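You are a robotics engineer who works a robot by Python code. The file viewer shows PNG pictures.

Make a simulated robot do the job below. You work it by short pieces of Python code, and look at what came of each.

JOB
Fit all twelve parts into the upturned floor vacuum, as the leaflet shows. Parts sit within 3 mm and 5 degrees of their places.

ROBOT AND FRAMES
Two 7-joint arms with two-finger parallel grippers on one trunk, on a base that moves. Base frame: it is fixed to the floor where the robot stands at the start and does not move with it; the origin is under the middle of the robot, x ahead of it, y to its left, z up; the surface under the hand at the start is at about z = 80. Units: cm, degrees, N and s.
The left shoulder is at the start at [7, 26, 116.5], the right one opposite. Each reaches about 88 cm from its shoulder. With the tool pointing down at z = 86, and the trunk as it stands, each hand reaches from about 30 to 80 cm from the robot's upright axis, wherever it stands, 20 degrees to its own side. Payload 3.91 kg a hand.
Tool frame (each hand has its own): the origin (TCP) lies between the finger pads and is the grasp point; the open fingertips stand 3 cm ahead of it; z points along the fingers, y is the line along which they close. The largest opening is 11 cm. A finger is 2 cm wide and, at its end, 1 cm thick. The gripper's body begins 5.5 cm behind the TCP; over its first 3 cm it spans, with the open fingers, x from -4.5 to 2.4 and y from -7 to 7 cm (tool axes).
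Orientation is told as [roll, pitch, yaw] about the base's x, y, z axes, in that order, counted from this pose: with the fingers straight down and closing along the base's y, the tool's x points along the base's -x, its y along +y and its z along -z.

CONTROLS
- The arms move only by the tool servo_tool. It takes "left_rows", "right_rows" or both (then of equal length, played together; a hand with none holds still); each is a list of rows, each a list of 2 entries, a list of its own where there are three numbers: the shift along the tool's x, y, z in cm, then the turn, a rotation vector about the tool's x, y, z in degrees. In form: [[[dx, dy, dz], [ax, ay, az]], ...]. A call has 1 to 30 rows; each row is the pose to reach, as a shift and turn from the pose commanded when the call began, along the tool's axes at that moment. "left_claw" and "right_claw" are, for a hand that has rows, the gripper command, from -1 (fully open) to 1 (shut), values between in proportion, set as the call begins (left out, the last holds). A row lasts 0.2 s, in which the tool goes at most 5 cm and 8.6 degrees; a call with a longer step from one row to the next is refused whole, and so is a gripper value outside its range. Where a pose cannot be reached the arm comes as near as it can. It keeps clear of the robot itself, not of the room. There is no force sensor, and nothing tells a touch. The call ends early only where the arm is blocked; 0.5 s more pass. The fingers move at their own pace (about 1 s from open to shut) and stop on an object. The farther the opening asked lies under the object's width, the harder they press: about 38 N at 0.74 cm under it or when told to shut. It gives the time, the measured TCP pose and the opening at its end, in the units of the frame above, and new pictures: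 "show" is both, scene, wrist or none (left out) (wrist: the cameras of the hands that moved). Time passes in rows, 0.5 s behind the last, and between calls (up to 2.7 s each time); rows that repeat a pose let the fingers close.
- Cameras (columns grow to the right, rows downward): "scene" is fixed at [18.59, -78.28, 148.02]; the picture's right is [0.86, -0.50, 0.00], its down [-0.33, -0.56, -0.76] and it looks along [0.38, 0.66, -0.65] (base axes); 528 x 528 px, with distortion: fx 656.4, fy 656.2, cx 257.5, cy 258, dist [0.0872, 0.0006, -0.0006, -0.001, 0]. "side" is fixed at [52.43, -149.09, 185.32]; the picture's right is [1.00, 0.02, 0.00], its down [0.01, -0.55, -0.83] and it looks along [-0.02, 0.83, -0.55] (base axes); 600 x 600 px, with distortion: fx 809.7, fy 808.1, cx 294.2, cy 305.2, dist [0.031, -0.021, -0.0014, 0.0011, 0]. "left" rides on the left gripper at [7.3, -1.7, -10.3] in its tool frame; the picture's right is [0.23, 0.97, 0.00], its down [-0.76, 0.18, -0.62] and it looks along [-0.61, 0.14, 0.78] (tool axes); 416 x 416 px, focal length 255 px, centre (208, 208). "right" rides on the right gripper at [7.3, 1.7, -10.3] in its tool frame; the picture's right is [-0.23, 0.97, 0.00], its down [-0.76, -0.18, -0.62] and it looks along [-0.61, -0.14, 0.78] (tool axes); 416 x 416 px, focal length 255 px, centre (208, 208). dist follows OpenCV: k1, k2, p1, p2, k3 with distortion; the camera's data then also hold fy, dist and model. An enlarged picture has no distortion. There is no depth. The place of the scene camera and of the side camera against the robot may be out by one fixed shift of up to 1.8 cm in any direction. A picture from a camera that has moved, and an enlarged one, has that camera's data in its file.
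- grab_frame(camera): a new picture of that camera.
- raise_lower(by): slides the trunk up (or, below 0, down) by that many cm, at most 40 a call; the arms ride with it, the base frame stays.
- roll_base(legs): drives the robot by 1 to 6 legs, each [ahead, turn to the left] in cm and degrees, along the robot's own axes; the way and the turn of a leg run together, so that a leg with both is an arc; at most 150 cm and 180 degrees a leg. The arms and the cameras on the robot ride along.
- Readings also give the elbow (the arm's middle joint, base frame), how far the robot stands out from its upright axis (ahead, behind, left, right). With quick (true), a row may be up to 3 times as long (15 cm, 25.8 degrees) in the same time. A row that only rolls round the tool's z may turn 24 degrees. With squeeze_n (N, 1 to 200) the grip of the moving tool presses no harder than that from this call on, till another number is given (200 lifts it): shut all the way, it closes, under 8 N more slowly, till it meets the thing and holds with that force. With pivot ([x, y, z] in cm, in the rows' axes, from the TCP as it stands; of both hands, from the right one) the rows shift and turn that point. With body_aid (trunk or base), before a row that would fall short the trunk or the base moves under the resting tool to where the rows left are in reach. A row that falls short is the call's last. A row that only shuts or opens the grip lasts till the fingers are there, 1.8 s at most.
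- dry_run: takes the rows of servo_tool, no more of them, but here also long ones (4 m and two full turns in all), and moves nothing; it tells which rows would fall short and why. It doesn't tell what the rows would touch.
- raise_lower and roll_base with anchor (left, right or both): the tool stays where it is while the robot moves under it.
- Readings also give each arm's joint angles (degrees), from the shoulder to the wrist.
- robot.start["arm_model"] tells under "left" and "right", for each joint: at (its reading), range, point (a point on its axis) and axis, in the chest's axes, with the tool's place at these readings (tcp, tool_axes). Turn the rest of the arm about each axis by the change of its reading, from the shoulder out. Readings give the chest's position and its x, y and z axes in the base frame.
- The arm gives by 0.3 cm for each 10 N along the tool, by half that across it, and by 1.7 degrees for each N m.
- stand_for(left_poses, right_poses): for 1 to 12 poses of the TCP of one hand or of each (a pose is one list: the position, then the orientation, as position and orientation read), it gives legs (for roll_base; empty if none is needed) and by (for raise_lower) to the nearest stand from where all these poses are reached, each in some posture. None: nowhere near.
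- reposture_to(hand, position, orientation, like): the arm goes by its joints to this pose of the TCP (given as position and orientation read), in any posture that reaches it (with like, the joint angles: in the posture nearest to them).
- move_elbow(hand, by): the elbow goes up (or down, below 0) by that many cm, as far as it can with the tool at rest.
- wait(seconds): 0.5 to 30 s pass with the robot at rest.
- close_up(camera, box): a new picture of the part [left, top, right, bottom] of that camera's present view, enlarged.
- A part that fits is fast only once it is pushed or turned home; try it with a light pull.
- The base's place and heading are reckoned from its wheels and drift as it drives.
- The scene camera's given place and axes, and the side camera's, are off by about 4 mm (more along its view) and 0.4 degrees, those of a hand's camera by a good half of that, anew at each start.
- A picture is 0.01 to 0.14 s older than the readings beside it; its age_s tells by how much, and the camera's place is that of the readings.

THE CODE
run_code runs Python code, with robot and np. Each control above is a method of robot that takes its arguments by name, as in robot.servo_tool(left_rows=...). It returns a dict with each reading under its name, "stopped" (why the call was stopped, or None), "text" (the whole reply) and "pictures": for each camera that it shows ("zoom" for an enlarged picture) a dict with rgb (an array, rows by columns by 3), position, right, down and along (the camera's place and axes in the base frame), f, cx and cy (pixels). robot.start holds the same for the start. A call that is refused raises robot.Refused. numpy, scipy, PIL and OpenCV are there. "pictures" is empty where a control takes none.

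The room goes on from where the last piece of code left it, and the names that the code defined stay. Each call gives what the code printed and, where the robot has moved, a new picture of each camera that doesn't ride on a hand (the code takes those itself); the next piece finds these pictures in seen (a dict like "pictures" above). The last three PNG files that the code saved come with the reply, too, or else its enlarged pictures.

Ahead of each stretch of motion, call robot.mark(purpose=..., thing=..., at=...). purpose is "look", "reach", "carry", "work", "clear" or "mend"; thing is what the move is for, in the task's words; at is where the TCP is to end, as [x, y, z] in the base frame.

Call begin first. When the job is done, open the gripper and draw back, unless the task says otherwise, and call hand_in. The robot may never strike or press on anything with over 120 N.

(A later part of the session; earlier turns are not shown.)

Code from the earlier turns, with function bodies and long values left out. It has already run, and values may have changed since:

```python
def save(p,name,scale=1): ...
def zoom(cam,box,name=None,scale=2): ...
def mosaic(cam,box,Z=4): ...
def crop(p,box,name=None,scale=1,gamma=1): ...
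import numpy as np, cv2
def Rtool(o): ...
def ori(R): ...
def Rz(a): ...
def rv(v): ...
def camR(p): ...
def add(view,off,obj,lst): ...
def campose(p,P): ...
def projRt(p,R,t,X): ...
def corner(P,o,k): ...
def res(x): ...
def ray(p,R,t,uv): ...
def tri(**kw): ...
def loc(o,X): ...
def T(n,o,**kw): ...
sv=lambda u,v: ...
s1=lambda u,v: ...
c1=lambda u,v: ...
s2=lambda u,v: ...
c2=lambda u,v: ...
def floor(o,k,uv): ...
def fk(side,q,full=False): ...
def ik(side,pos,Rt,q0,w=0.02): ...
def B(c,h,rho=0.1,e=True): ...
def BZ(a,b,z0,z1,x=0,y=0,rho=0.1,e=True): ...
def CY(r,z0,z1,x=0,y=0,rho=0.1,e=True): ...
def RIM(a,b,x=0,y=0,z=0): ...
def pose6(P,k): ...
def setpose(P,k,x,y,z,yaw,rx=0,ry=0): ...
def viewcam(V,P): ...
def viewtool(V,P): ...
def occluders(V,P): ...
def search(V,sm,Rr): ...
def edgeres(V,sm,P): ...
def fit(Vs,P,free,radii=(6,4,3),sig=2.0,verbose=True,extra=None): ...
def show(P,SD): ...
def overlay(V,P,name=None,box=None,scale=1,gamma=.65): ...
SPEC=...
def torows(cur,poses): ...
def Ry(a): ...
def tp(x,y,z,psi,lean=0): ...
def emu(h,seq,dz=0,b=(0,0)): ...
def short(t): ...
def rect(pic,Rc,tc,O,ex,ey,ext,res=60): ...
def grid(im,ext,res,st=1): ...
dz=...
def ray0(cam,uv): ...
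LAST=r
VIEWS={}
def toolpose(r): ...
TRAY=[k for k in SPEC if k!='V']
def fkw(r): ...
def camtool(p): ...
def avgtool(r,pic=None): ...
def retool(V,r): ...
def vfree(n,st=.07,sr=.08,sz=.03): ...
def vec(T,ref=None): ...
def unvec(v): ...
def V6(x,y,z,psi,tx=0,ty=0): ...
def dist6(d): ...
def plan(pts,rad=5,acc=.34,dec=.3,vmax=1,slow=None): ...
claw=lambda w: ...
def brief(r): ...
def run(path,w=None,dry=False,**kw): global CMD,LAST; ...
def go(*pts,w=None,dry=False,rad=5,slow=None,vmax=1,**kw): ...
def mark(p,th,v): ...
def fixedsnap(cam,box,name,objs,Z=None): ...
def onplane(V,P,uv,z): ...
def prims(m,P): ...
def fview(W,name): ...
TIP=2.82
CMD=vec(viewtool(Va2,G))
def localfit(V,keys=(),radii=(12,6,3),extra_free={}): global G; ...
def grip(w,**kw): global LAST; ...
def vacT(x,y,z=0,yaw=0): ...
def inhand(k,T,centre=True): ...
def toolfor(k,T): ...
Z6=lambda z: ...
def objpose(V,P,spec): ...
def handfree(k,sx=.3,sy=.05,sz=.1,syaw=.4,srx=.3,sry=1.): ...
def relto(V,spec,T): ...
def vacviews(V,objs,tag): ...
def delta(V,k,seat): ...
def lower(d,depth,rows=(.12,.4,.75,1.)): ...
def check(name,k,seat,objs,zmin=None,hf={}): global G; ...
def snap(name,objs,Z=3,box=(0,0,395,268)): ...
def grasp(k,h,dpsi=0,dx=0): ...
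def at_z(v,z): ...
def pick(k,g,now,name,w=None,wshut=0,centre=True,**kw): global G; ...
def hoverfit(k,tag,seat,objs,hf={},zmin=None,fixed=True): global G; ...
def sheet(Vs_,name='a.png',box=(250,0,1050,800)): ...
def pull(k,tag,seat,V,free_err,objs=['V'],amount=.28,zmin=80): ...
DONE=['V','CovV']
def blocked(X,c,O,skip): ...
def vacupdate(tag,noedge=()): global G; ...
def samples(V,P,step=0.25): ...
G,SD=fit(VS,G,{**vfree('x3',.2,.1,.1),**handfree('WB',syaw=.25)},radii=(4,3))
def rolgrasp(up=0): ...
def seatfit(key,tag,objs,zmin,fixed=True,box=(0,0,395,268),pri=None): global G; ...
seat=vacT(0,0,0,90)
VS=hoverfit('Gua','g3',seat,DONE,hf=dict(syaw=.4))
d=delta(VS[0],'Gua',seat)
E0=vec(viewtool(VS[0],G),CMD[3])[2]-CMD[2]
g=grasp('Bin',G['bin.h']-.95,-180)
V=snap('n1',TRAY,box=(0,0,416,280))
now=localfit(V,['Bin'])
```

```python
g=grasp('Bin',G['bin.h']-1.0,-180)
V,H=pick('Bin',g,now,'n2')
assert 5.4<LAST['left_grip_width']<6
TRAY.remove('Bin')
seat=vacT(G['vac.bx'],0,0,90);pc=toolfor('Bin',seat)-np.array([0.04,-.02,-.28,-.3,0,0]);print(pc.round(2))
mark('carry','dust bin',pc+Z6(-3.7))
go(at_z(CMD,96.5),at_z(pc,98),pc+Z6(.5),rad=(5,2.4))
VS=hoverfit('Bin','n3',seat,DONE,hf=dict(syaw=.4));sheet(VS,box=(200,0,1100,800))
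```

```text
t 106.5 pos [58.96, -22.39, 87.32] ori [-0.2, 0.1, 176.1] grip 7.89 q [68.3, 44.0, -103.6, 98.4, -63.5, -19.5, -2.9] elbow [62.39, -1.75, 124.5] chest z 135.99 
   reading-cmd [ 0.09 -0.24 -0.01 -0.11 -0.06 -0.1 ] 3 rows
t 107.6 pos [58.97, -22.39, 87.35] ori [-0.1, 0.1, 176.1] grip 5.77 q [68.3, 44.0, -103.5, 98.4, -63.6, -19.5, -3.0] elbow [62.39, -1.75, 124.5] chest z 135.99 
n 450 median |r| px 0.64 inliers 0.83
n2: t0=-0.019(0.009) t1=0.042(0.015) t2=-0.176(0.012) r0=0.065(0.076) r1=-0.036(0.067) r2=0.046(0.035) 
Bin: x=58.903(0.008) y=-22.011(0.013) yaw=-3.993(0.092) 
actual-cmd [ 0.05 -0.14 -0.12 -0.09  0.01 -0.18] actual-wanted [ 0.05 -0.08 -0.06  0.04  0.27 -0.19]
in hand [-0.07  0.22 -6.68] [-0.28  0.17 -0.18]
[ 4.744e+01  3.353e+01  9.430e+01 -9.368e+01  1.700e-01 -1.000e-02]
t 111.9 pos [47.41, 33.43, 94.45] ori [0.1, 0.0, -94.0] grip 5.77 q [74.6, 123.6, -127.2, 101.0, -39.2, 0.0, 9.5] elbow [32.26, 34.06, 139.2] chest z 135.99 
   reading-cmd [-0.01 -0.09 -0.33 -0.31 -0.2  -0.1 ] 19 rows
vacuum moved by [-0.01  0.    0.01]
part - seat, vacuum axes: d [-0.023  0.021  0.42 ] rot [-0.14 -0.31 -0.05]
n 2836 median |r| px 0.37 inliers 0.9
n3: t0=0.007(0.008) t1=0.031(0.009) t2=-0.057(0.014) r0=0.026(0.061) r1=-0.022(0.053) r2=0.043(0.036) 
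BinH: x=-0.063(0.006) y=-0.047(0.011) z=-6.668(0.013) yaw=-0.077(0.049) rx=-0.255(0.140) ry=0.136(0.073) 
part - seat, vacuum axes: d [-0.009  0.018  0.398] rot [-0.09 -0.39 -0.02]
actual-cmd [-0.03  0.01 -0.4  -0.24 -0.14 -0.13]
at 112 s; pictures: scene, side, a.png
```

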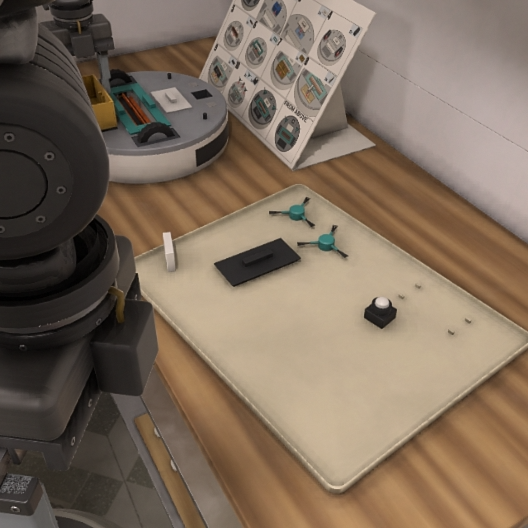

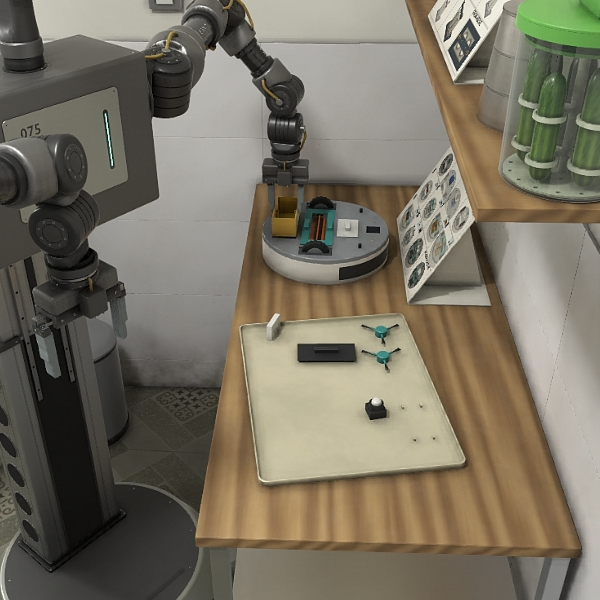

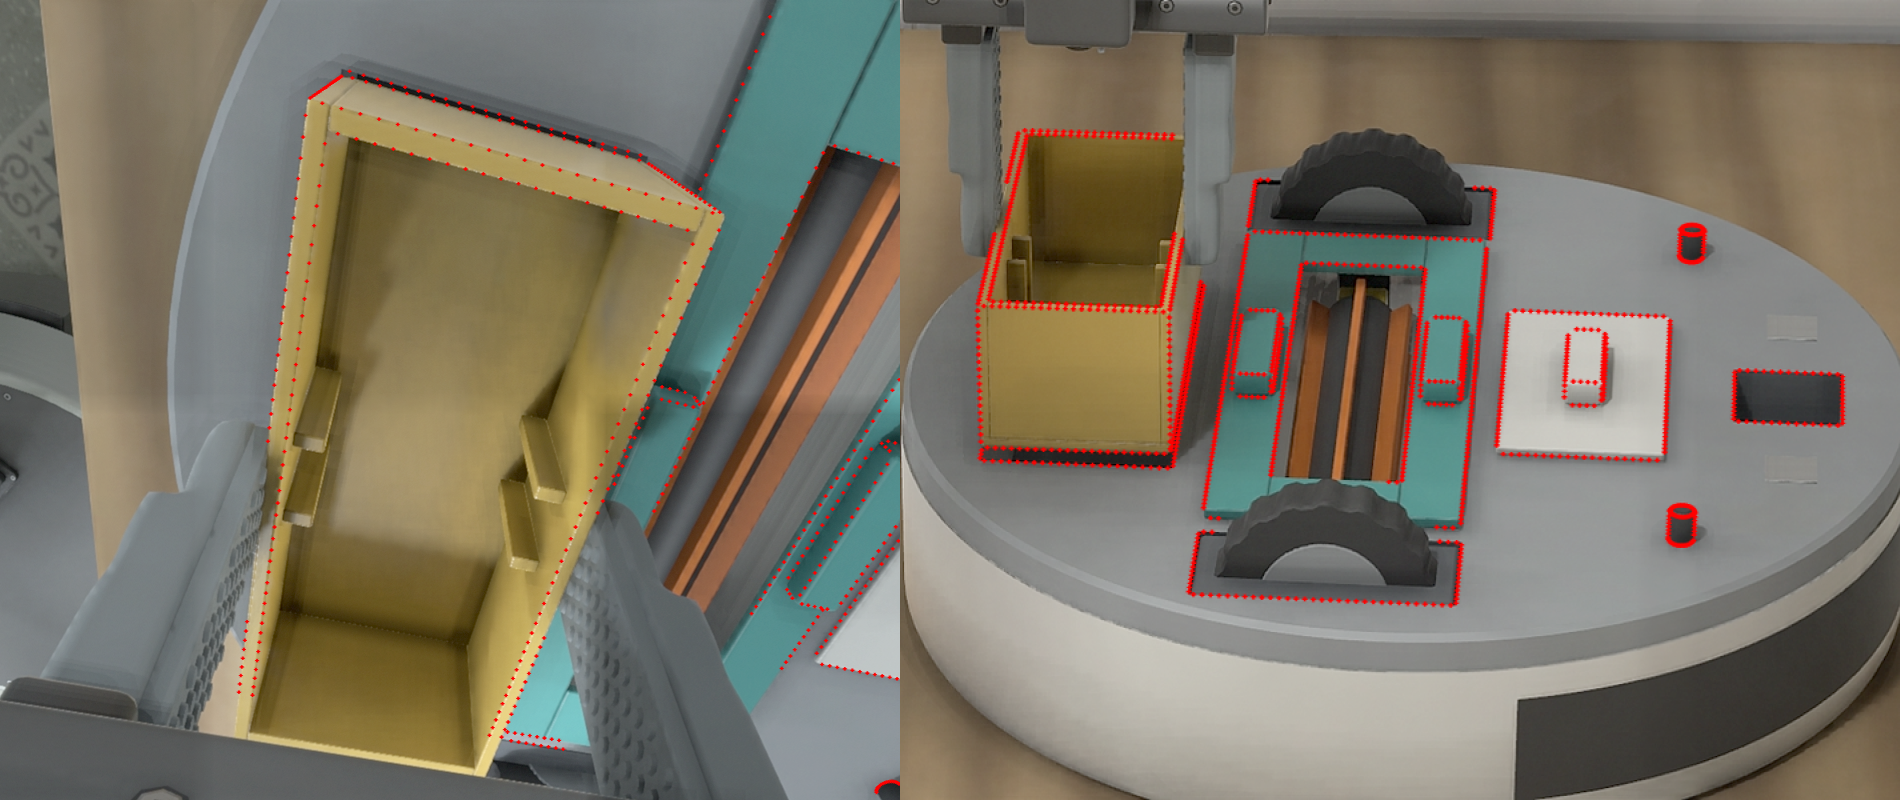

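```python
G['BinH.rx']=-.1
d=delta(VS[0],'Bin',seat);d0=d.copy();print(d.round(2));E0=vec(viewtool(VS[0],G),CMD[3])[2]-CMD[2]
d[:2]+=[-.02,.045]
lower(d,.9)
V=check('n4','Bin',seat,DONE);d=delta(V,'Bin',seat);print(d.round(2))
assert d[2]>.7
now=vec(viewtool(V,G));dz=G['V.z']+TIP+.22-now[2];print('dz',dz)
go(CMD+d*[.7,.7,0,0,0,0]+Z6(dz),vmax=.3)
V=check('n5','Bin',seat,DONE);overlay(V,G,'a.png',(200,0,1100,800),.8);print('tips above deck',vec(viewtool(V,G))[2]-TIP-G['V.z'])
```

```text
[ 0.03 -0.03 -0.4   0.02  0.11  0.23]
t 113.3 pos [47.58, 33.34, 93.18] ori [-0.5, 0.2, -93.5] grip 5.77 q [76.7, 122.5, -129.5, 99.6, -39.3, -0.5, 9.8] elbow [32.84, 33.89, 138.14] chest z 135.89 
   reading-cmd [ 0.11 -0.16 -0.27  0.15 -0.06  0.24] 5 rows
n 497 median |r| px 0.39 inliers 0.87
n4: t0=-0.072(0.013) t1=0.084(0.011) t2=0.079(0.030) r0=-0.013(0.086) r1=-0.041(0.089) r2=0.060(0.046) 
BinH: x=-0.063(0.010) y=-0.047(0.015) z=-6.655(0.016) yaw=-0.116(0.061) rx=-0.276(0.196) ry=0.170(0.125) 
part - seat, vacuum axes: d [-0.01   0.034 -0.674] rot [0.03 0.13 0.4 ]
actual-cmd [ 0.02 -0.01 -0.18  0.19 -0.06  0.17]
[-0.01 -0.03  0.67 -0.4  -0.03 -0.13]
Traceback (most recent call last):
  File "code65", line 7, in <module>
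    assert d[2]>.7
           ^^^^^^^
AssertionError
at 113 s; pictures: scene, side, 863_zoom.png, 864_zoom.png, 865_zoom.png
```

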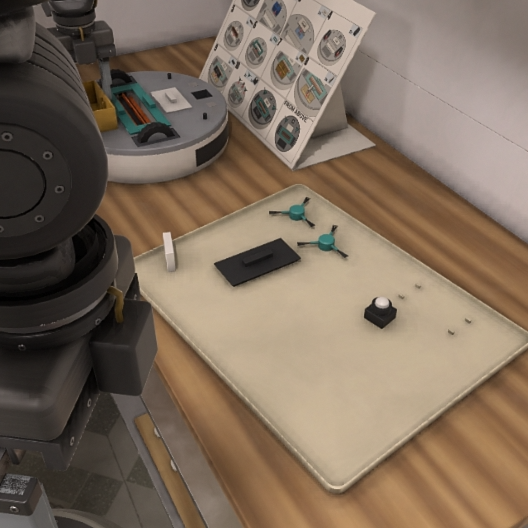

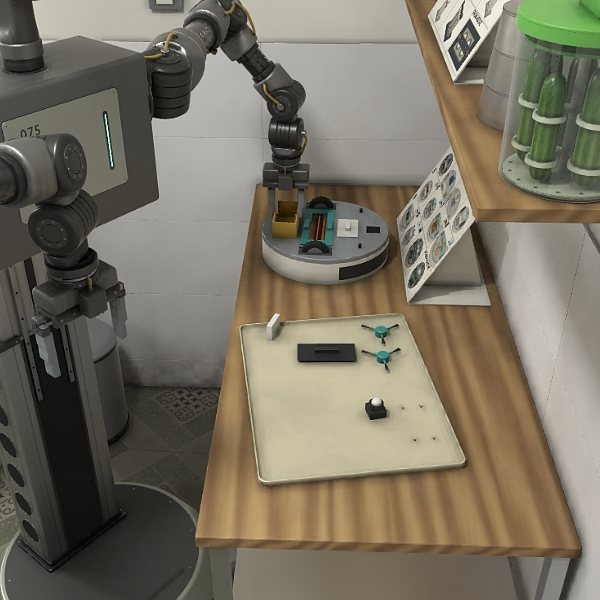

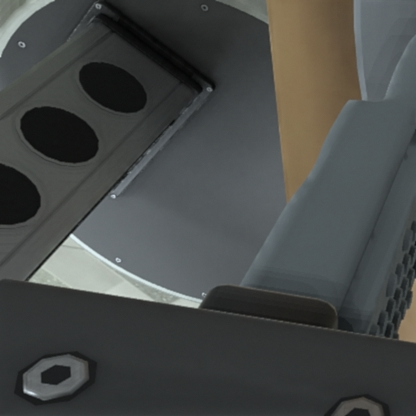

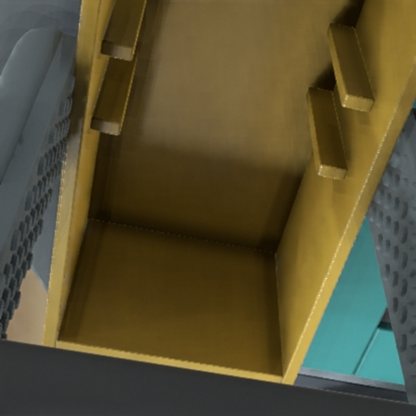

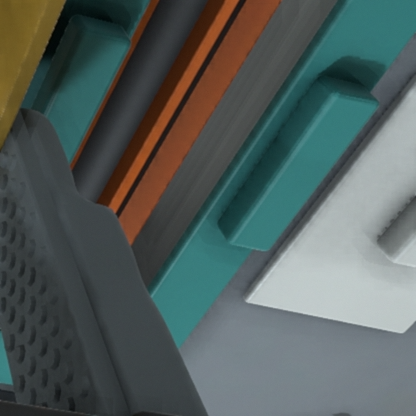

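```python
dz=G['V.z']+TIP+.24-93.24
go(CMD+d*[.7,.7,0,.5,0,0]+Z6(dz),vmax=.3)
V=check('n5','Bin',seat,DONE);overlay(V,G,'a.png',(200,0,1100,800),.8);print('tips above deck',vec(viewtool(V,G))[2]-TIP-G['V.z'])
```

```text
t 114.3 pos [47.61, 33.42, 90.39] ori [-0.3, 0.2, -93.9] grip 5.77 q [81.2, 120.1, -137.0, 96.5, -35.6, -1.0, 9.0] elbow [33.7, 33.49, 136.06] chest z 135.89 
   reading-cmd [ 0.13 -0.11 -0.23 -0.09 -0.09  0.08] 3 rows
n 414 median |r| px 0.41 inliers 0.87
n5: t0=-0.077(0.014) t1=0.001(0.010) t2=0.011(0.029) r0=-0.051(0.087) r1=-0.021(0.092) r2=0.211(0.051) 
BinH: x=-0.060(0.019) y=-0.047(0.020) z=-6.650(0.017) yaw=-0.111(0.064) rx=-0.319(0.252) ry=0.131(0.203) 
part - seat, vacuum axes: d [ 0.025 -0.041 -3.57 ] rot [ 0.02 -0.02  0.15]
actual-cmd [ 0.04 -0.06 -0.24  0.14 -0.11  0.08]
tips above deck 0.26042214341188696
at 114 s; pictures: scene, side, a.png
```

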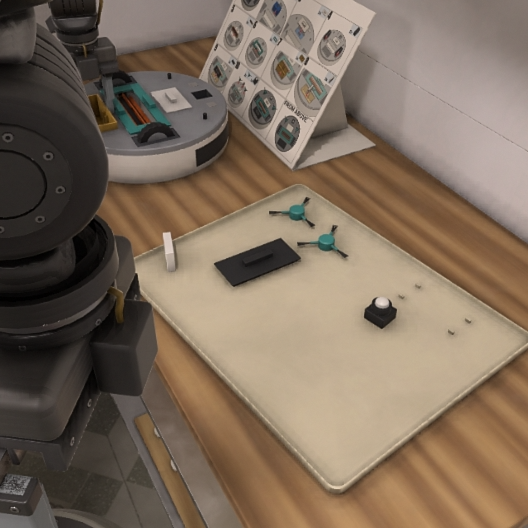

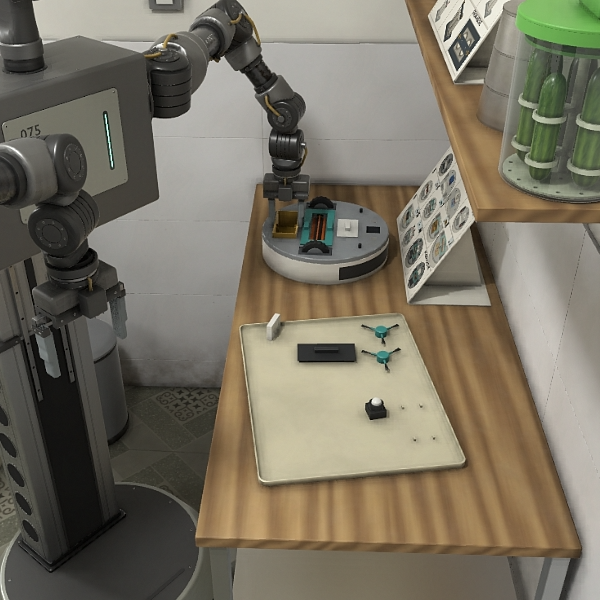

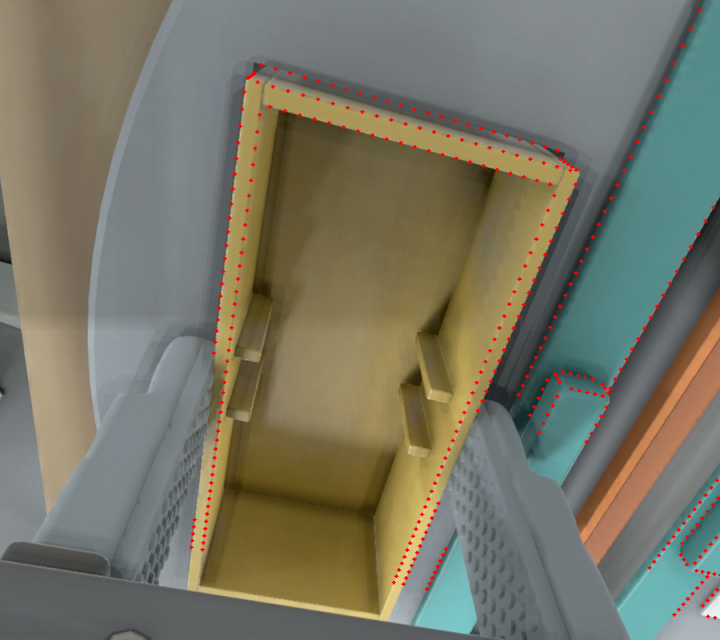

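```python
mark('clear','dust bin',CMD)
grip(6.25)
setpose(G,'BinV',G['vac.bx'],0,-4.87,90);SPEC['BinV']=('bin','BinV','vac')
L=seatfit('BinV','n6',DONE,87.0,pri={'BinV.z':(None,.4)})
```

```text
t 115.3 pos [47.56, 33.47, 90.4] ori [-0.3, 0.1, -93.9] grip 6.3 q [81.2, 120.1, -137.1, 96.4, -35.5, -1.0, 9.0] elbow [33.7, 33.49, 136.06] chest z 135.89 
n 2735 median |r| px 0.37 inliers 0.91
n6: t0=-0.042(0.005) t1=0.030(0.006) t2=-0.100(0.010) r0=-0.010(0.067) r1=0.018(0.062) r2=-0.007(0.038) 
BinV: x=-8.137(0.018) y=-0.050(0.010) z=-4.966(0.009) yaw=90.115(0.055) rx=-0.131(0.234) ry=-0.084(0.082)
at 115 s; pictures: scene, side, a.png
```

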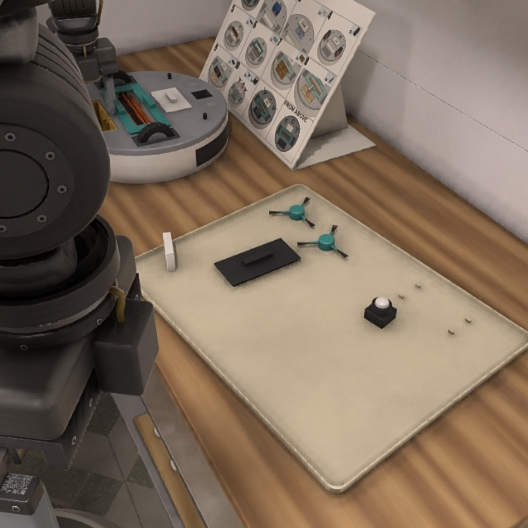

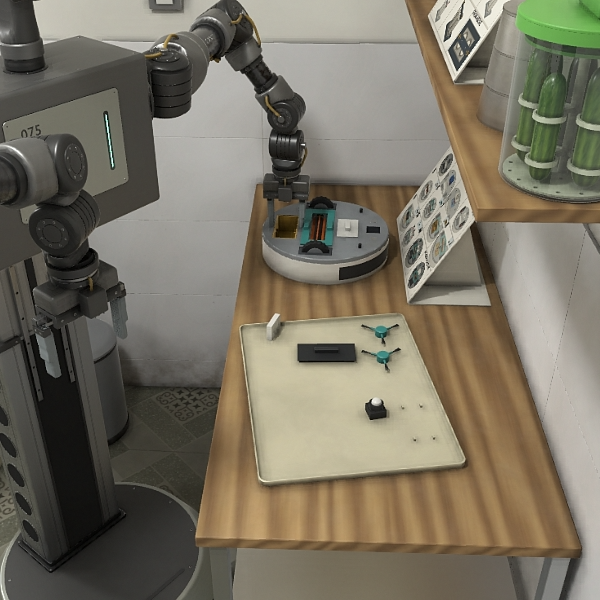

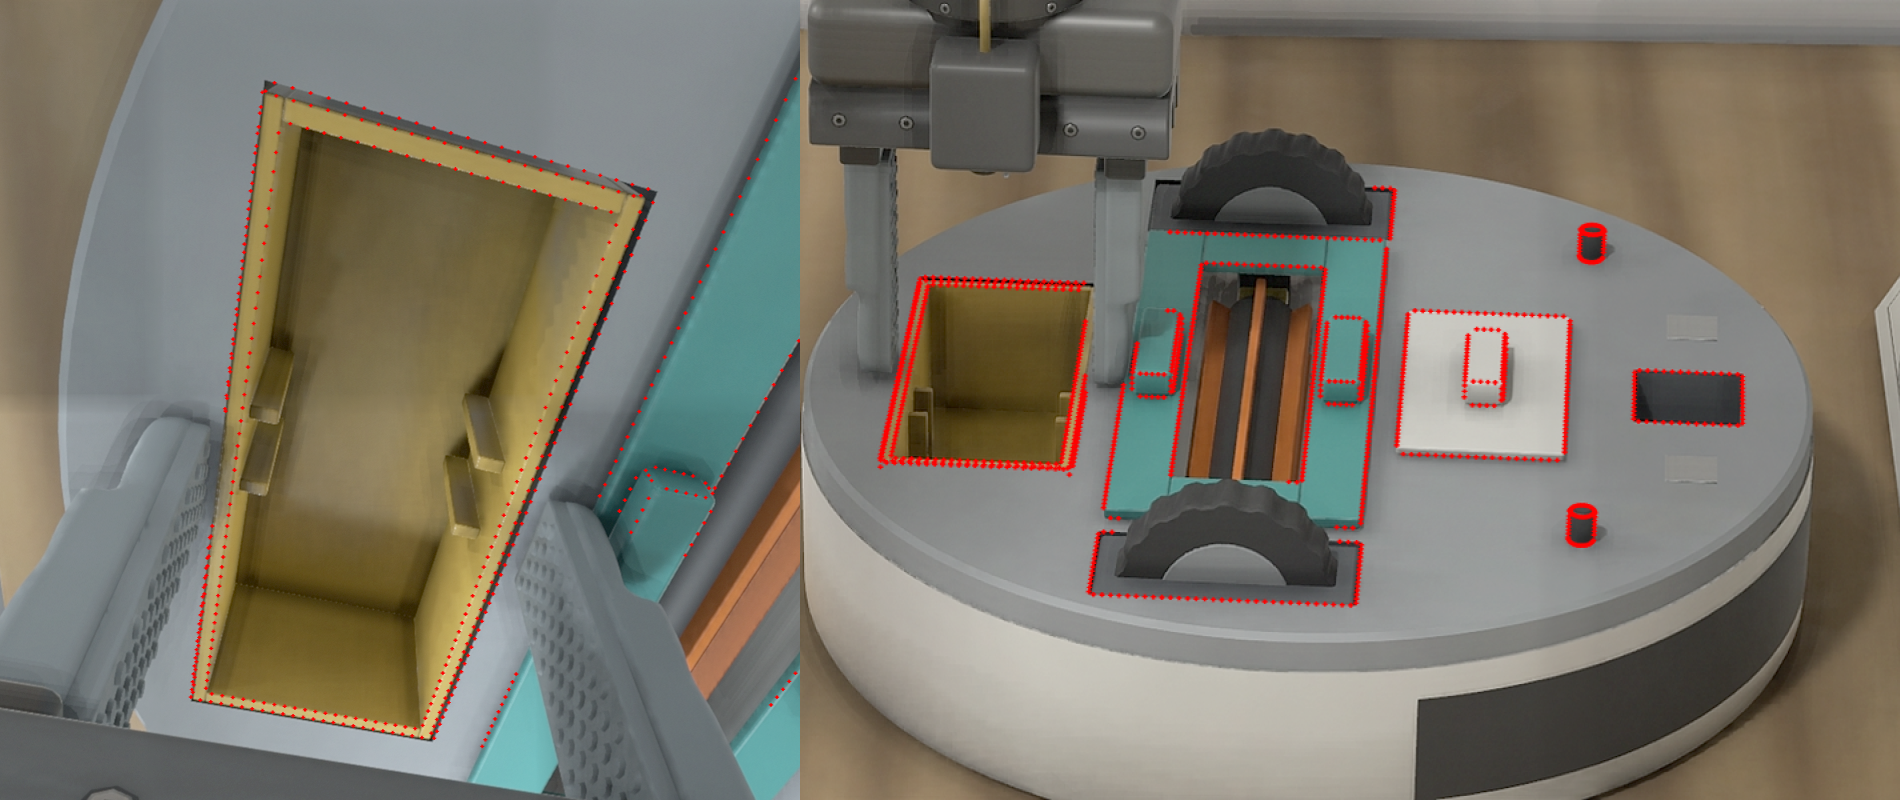

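```python
now=vec(viewtool(L[0],G));E0=now[2]-CMD[2];zc=G['V.z']-4.67+TIP
mark('work','dust bin',at_z(now,zc))
grip(.5)
go(CMD+Z6(zc-now[2]-.85),slow=(1.3,.55),vmax=.4)
print('tips at',vec(avgtool(LAST))[2]-TIP-G['V.z'],'pressed with about',round((vec(avgtool(LAST))[2]-CMD[2]-E0)/.03),'N')
L=seatfit('BinV','n7',DONE,87.0,pri={'BinV.z':(None,.2)})
```

```text
t 116.2 pos [47.42, 33.41, 90.5] ori [-0.3, 0.1, -93.9] grip 0.58 q [81.1, 120.1, -136.9, 96.4, -35.6, -0.9, 9.0] elbow [33.7, 33.49, 136.06] chest z 135.89 
t 117.7 pos [47.33, 33.29, 85.64] ori [-0.1, 0.5, -93.9] grip 0.58 q [103.7, 125.8, -145.1, 87.5, -46.1, -6.6, -1.7] elbow [31.0, 33.4, 128.36] chest z 135.95 
   reading-cmd [-0.15 -0.22  0.65 -0.06  0.21 -0.14] 6 rows
tips at -4.517318881202883 pressed with about 33 N
n 2217 median |r| px 0.39 inliers 0.9
n7: t0=0.034(0.005) t1=0.014(0.005) t2=-0.067(0.010) r0=0.009(0.088) r1=0.024(0.093) r2=0.003(0.052) 
BinV: x=-8.096(0.029) y=-0.003(0.014) z=-4.953(0.012) yaw=90.243(0.065) rx=-0.282(0.370) ry=-0.173(0.123)
at 118 s; pictures: scene, side, a.png
```

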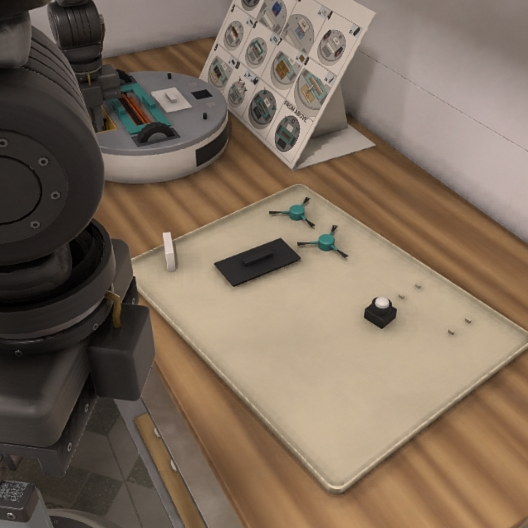

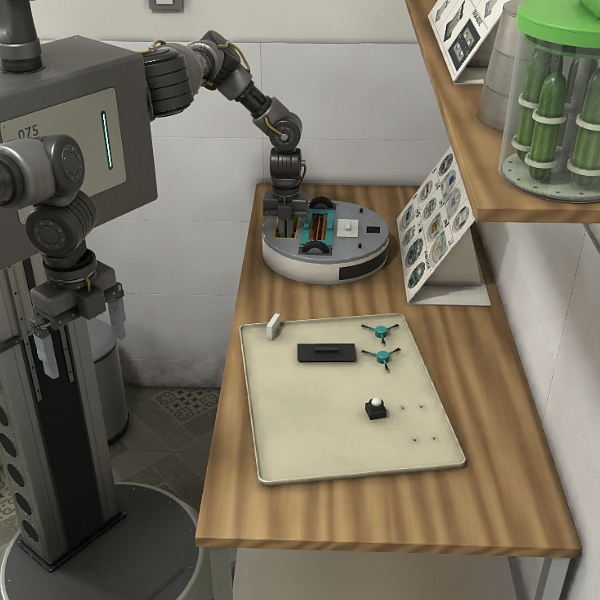

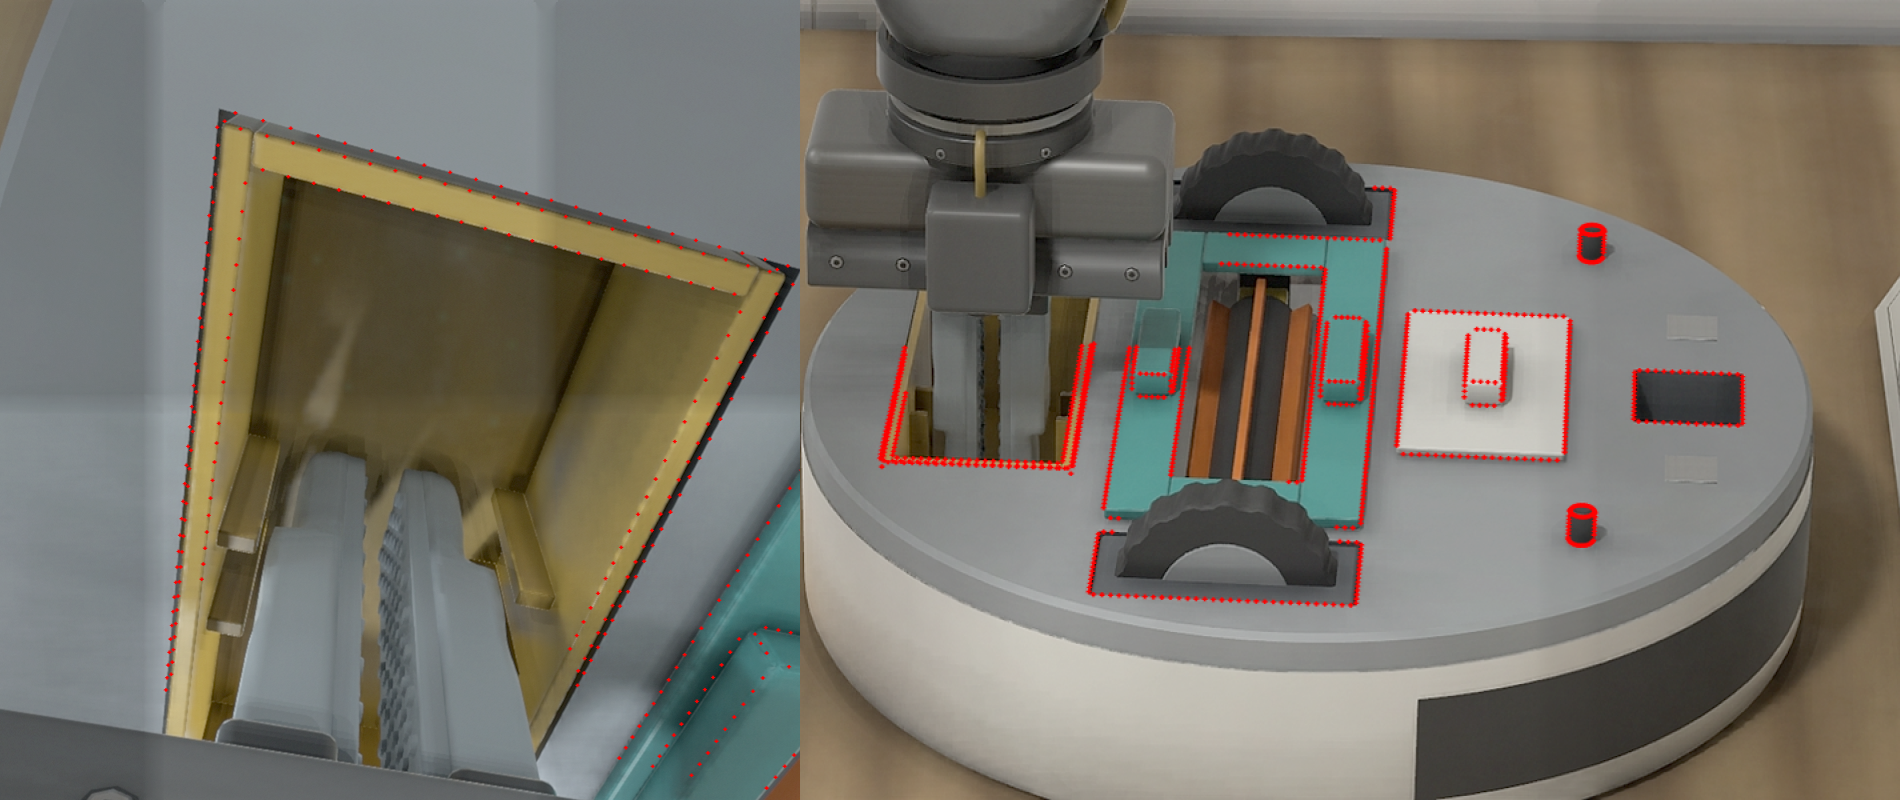

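```python
DONE.append('BinV')
g=grasp('Fil',G['fil.h']-1.8,0);print(g.round(2))
mark('reach','filter',g)
pts=[at_z(CMD,95.5),at_z(g,94.5),g+Z6(3.6)]
go(*pts,rad=(2.5,3),dry=True)
go(*pts,rad=(2.5,3))
V=snap('f1',TRAY);now=localfit(V,['Fil']);print('actual-cmd',(now-CMD).round(2));overlay(V,G,'a.png',None,.8)
W=vacupdate('f1')
```

```text
[  45.56   -4.     85.31 -108.71    0.      0.  ]
17 rows every row is in reach
t 121.5 pos [45.66, -4.27, 89.03] ori [-0.1, -0.2, -108.8] grip 0.58 q [64.0, 66.8, -120.5, 132.0, -49.7, -41.6, 72.6] elbow [59.09, 13.23, 127.09] chest z 136.05 
   reading-cmd [ 0.09 -0.23  0.11 -0.07 -0.13  0.16] 17 rows
n 244 median |r| px 0.27 inliers 0.87
f1: t0=-0.050(0.028) t1=0.081(0.041) t2=-0.022(0.038) r0=0.027(0.090) r1=0.024(0.086) r2=-0.004(0.089) 
Fil: x=45.556(0.034) y=-3.997(0.039) yaw=-108.611(0.646) 
actual-cmd [ 0.03 -0.09  0.09 -0.05 -0.05  0.18]
n 642 median |r| px 0.35 inliers 0.83
vacuum moved by [ 0.009  0.006 -0.014]
at 122 s; pictures: scene, side, a.png
```

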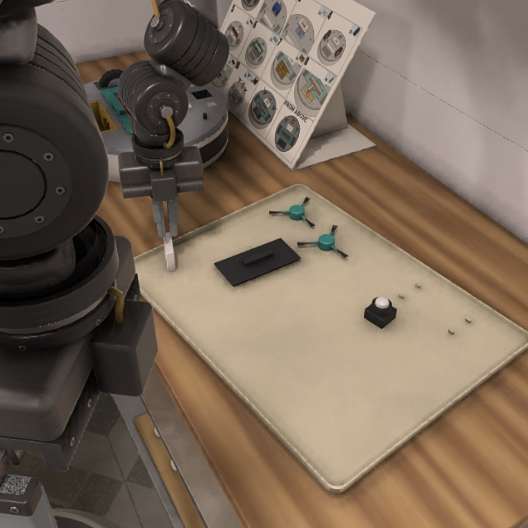

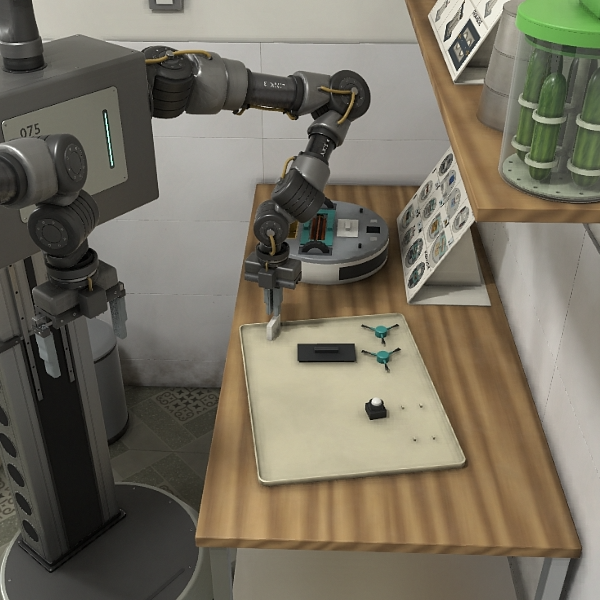

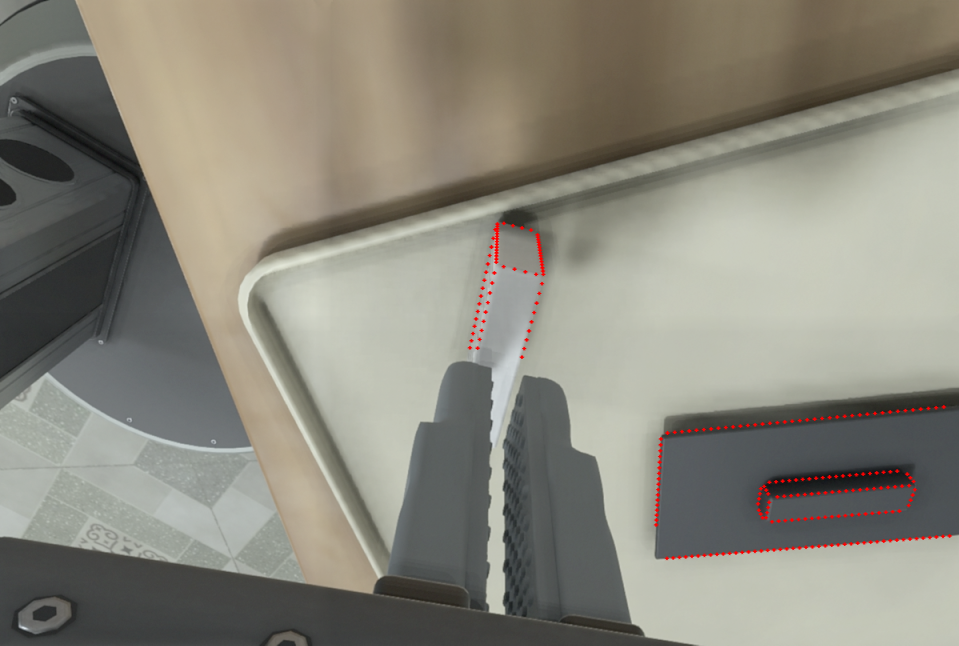

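```python
_p2=prims
def prims(m,P):
    L=_p2(m,P)
    if m=='bin':
        w=P['bin.b']/2-P['bin.t']
        L=L+[BZ(P['bin.rt'],P['bin.rl'],P['bin.rh']-.9,P['bin.rh'],x=sx*P['bin.rx'],y=sy*(w-P['bin.rl']/2),rho=.03) for sx in(1,-1) for sy in(1,-1)]
    return L
G.update({'bin.rt':.25,'bin.rl':.5,'bin.rh':3.8,'bin.rx':.825})
g=grasp('Fil',G['fil.h']-1.8,0)
go(CMD+(g-now),w=3.2,vmax=.16)
grip(0)
V=snap('f2',TRAY);a=localfit(V,['Fil'],radii=(8,5,3));print('actual-cmd',(a-CMD).round(2),'actual-wanted',(a-g).round(2))
H=inhand('Fil',viewtool(V,G))
assert .8<LAST['left_grip_width']<1.4
TRAY.remove('Fil')
seat=vacT(G['vac.bx'],0,0,180);pc=toolfor('Fil',seat)-np.array([0.02,-.02,-.3,.15,0,0]);print(pc.round(2))
mark('carry','filter',pc+Z6(-4.6))
go(at_z(CMD,94.5),at_z(pc,95.2),pc+Z6(.4),rad=(4,2.4))
VS=hoverfit('Fil','f3',seat,DONE,hf=dict(syaw=.3));sheet(VS,box=(200,0,1100,800))
```

```text
t 123.1 pos [45.66, -4.04, 85.21] ori [-0.1, -0.2, -108.8] grip 3.19 q [57.9, 64.7, -119.9, 125.7, -41.8, -42.2, 65.6] elbow [58.77, 12.75, 124.74] chest z 136.05 
   reading-cmd [ 0.07 -0.18  0.03 -0.24 -0.23  0.33] 6 rows
t 123.9 pos [45.65, -4.03, 85.19] ori [0.4, -0.2, -108.9] grip 1.09 q [57.5, 64.9, -119.9, 125.8, -41.2, -42.9, 65.1] elbow [58.64, 12.88, 125.16] chest z 136.05 
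n 177 median |r| px 0.19 inliers 0.9
f2: t0=-0.124(0.028) t1=0.058(0.040) t2=-0.024(0.037) r0=0.007(0.089) r1=0.039(0.088) r2=0.001(0.094) 
Fil: x=45.466(0.029) y=-3.965(0.036) yaw=-109.743(0.327) 
actual-cmd [-0.07 -0.06 -0.03 -0.27 -0.33 -0.07] actual-wanted [-0.1   0.03 -0.13 -0.22 -0.28 -0.25]
in hand [ 0.02  0.01 -4.66] [ -0.32   0.18 179.08]
[ 4.7460e+01  3.3490e+01  9.2300e+01 -1.8414e+02  1.0000e-02  1.8000e-01]
t 127.6 pos [47.48, 33.3, 92.47] ori [-0.1, -0.1, 175.8] grip 1.09 q [69.0, 117.2, -133.6, 99.2, -27.3, 1.2, -76.5] elbow [35.97, 32.99, 139.87] chest z 136.42 
   reading-cmd [ 0.   -0.17 -0.19 -0.05  0.09 -0.08] 16 rows
vacuum moved by [-0.01 -0.    0.01]
part - seat, vacuum axes: d [-0.014 -0.052  0.461] rot [ 0.16  0.04 -0.19]
n 3055 median |r| px 0.43 inliers 0.89
f3: t0=0.029(0.006) t1=0.033(0.010) t2=-0.022(0.008) r0=0.026(0.073) r1=0.033(0.074) r2=-0.038(0.030) 
FilH: x=0.013(0.016) y=-0.024(0.014) z=-4.631(0.019) yaw=179.979(0.242) rx=-0.078(0.216) ry=0.145(0.358) 
part - seat, vacuum axes: d [-0.016 -0.053  0.473] rot [ 0.2  -0.04 -0.23]
actual-cmd [-0.   -0.06 -0.26 -0.06  0.12 -0.08]
at 128 s; pictures: scene, side, a.png
```

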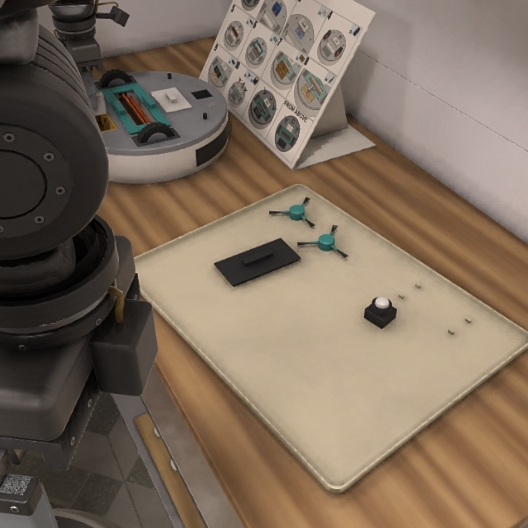

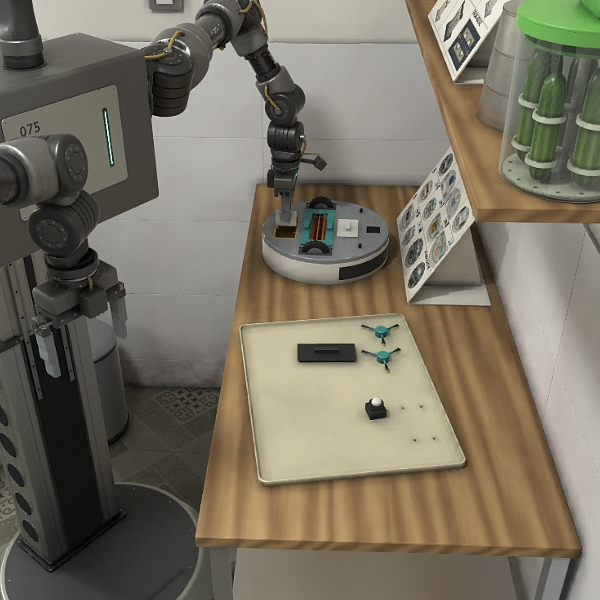

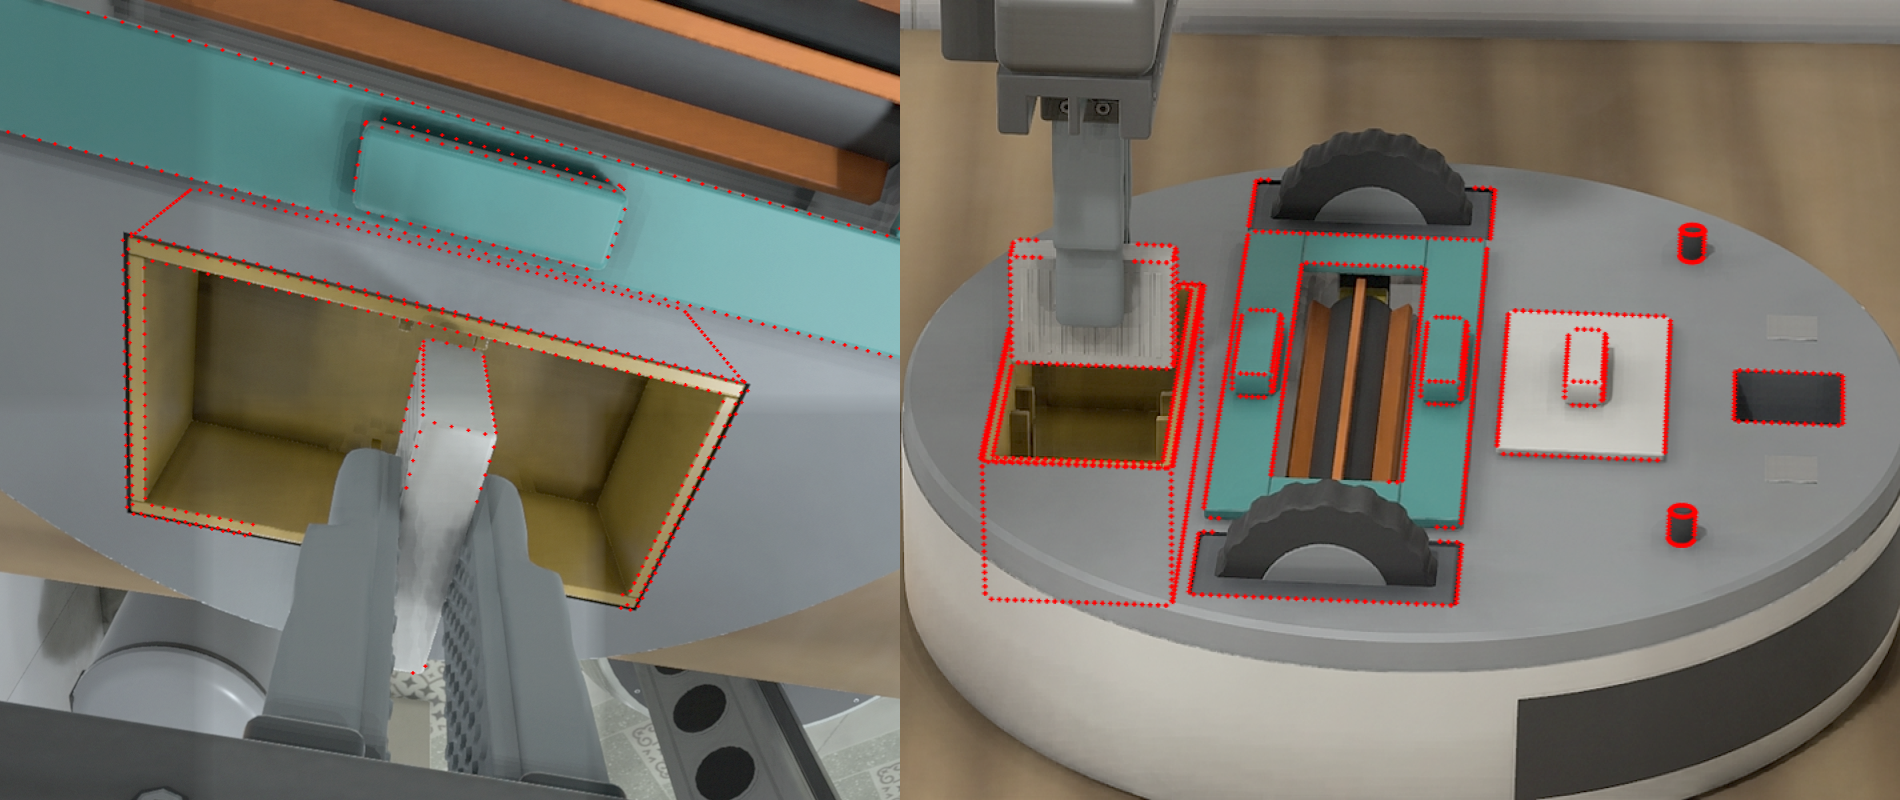

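```python
_s3=samples
def samples(V,P,step=0.25):
    return _s3({**V,'zmin':{'BinV':P['V.z']-.2,**V.get('zmin',{})}},P,step)
G,SD=fit(VS,G,{**vfree('f3',.2,.1,.1),**handfree('Fil',syaw=.3)},radii=(4,3));relto(VS[0],H,seat)
ims=[]
for n,spec in[('n3',('bin','BinH','hand')),('n6',SPEC['BinV'])]:
    W=VIEWS[n];R,t=objpose(W,G,spec);ext=(-2,2,-3.2,3.2)
    ims.append(grid(rect(W['pic'],*viewcam(W,G),t+R[:,2]*3.8,R[:,0],R[:,1],ext,120),ext,120,.5))
save(np.hstack(ims),'a.png')
```

```text
n 2941 median |r| px 0.41 inliers 0.9
part - seat, vacuum axes: d [-0.015 -0.053  0.473] rot [ 0.21 -0.06 -0.24]
at 128 s; pictures: a.png
```

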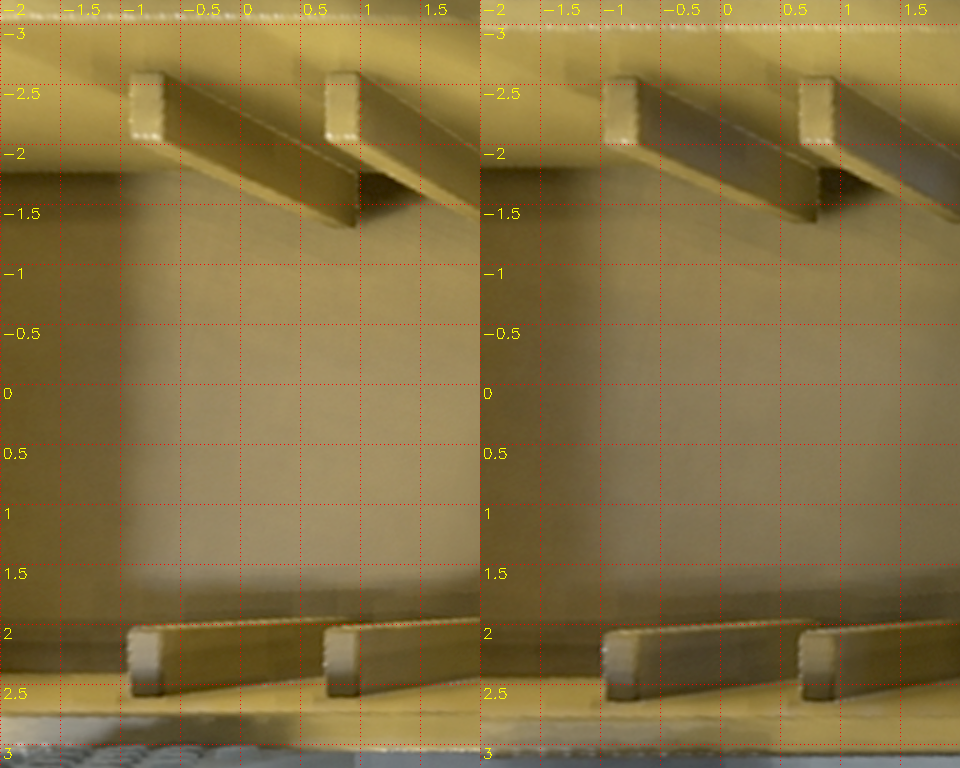

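```python
d=delta(VS[0],'Fil',seat);print(d.round(2));E0=vec(viewtool(VS[0],G),CMD[3])[2]-CMD[2]
d[:2]+=[-.02,.035]
lower(d,1.75,rows=(.12,.3,.55,.8,1.))
V=check('f4','Fil',seat,DONE,zmin=86);overlay(V,G,'a.png',(400,150,1000,700),1.3)
```

```text
[ 0.02  0.07 -0.47  0.24 -0.21  0.07]
t 129.4 pos [47.52, 33.49, 90.2] ori [0.3, -0.3, 175.8] grip 1.09 q [72.6, 114.5, -140.1, 96.0, -23.9, 2.0, -76.2] elbow [37.41, 32.56, 138.41] chest z 136.42 
   reading-cmd [ 0.06 -0.09 -0.21 -0.29 -0.1   0.04] 6 rows
n 538 median |r| px 0.42 inliers 0.87
f4: t0=-0.034(0.004) t1=-0.007(0.007) t2=-0.068(0.007) r0=0.008(0.069) r1=0.029(0.078) r2=-0.014(0.030) 
FilH: x=0.019(0.043) y=-0.022(0.020) z=-4.627(0.051) yaw=179.975(0.254) rx=-0.075(0.266) ry=0.079(0.429) 
part - seat, vacuum axes: d [ 0.011  0.031 -1.775] rot [-0.22  0.15 -0.24]
actual-cmd [ 0.03 -0.05 -0.29 -0.3  -0.08  0.01]
at 129 s; pictures: scene, side, a.png
```

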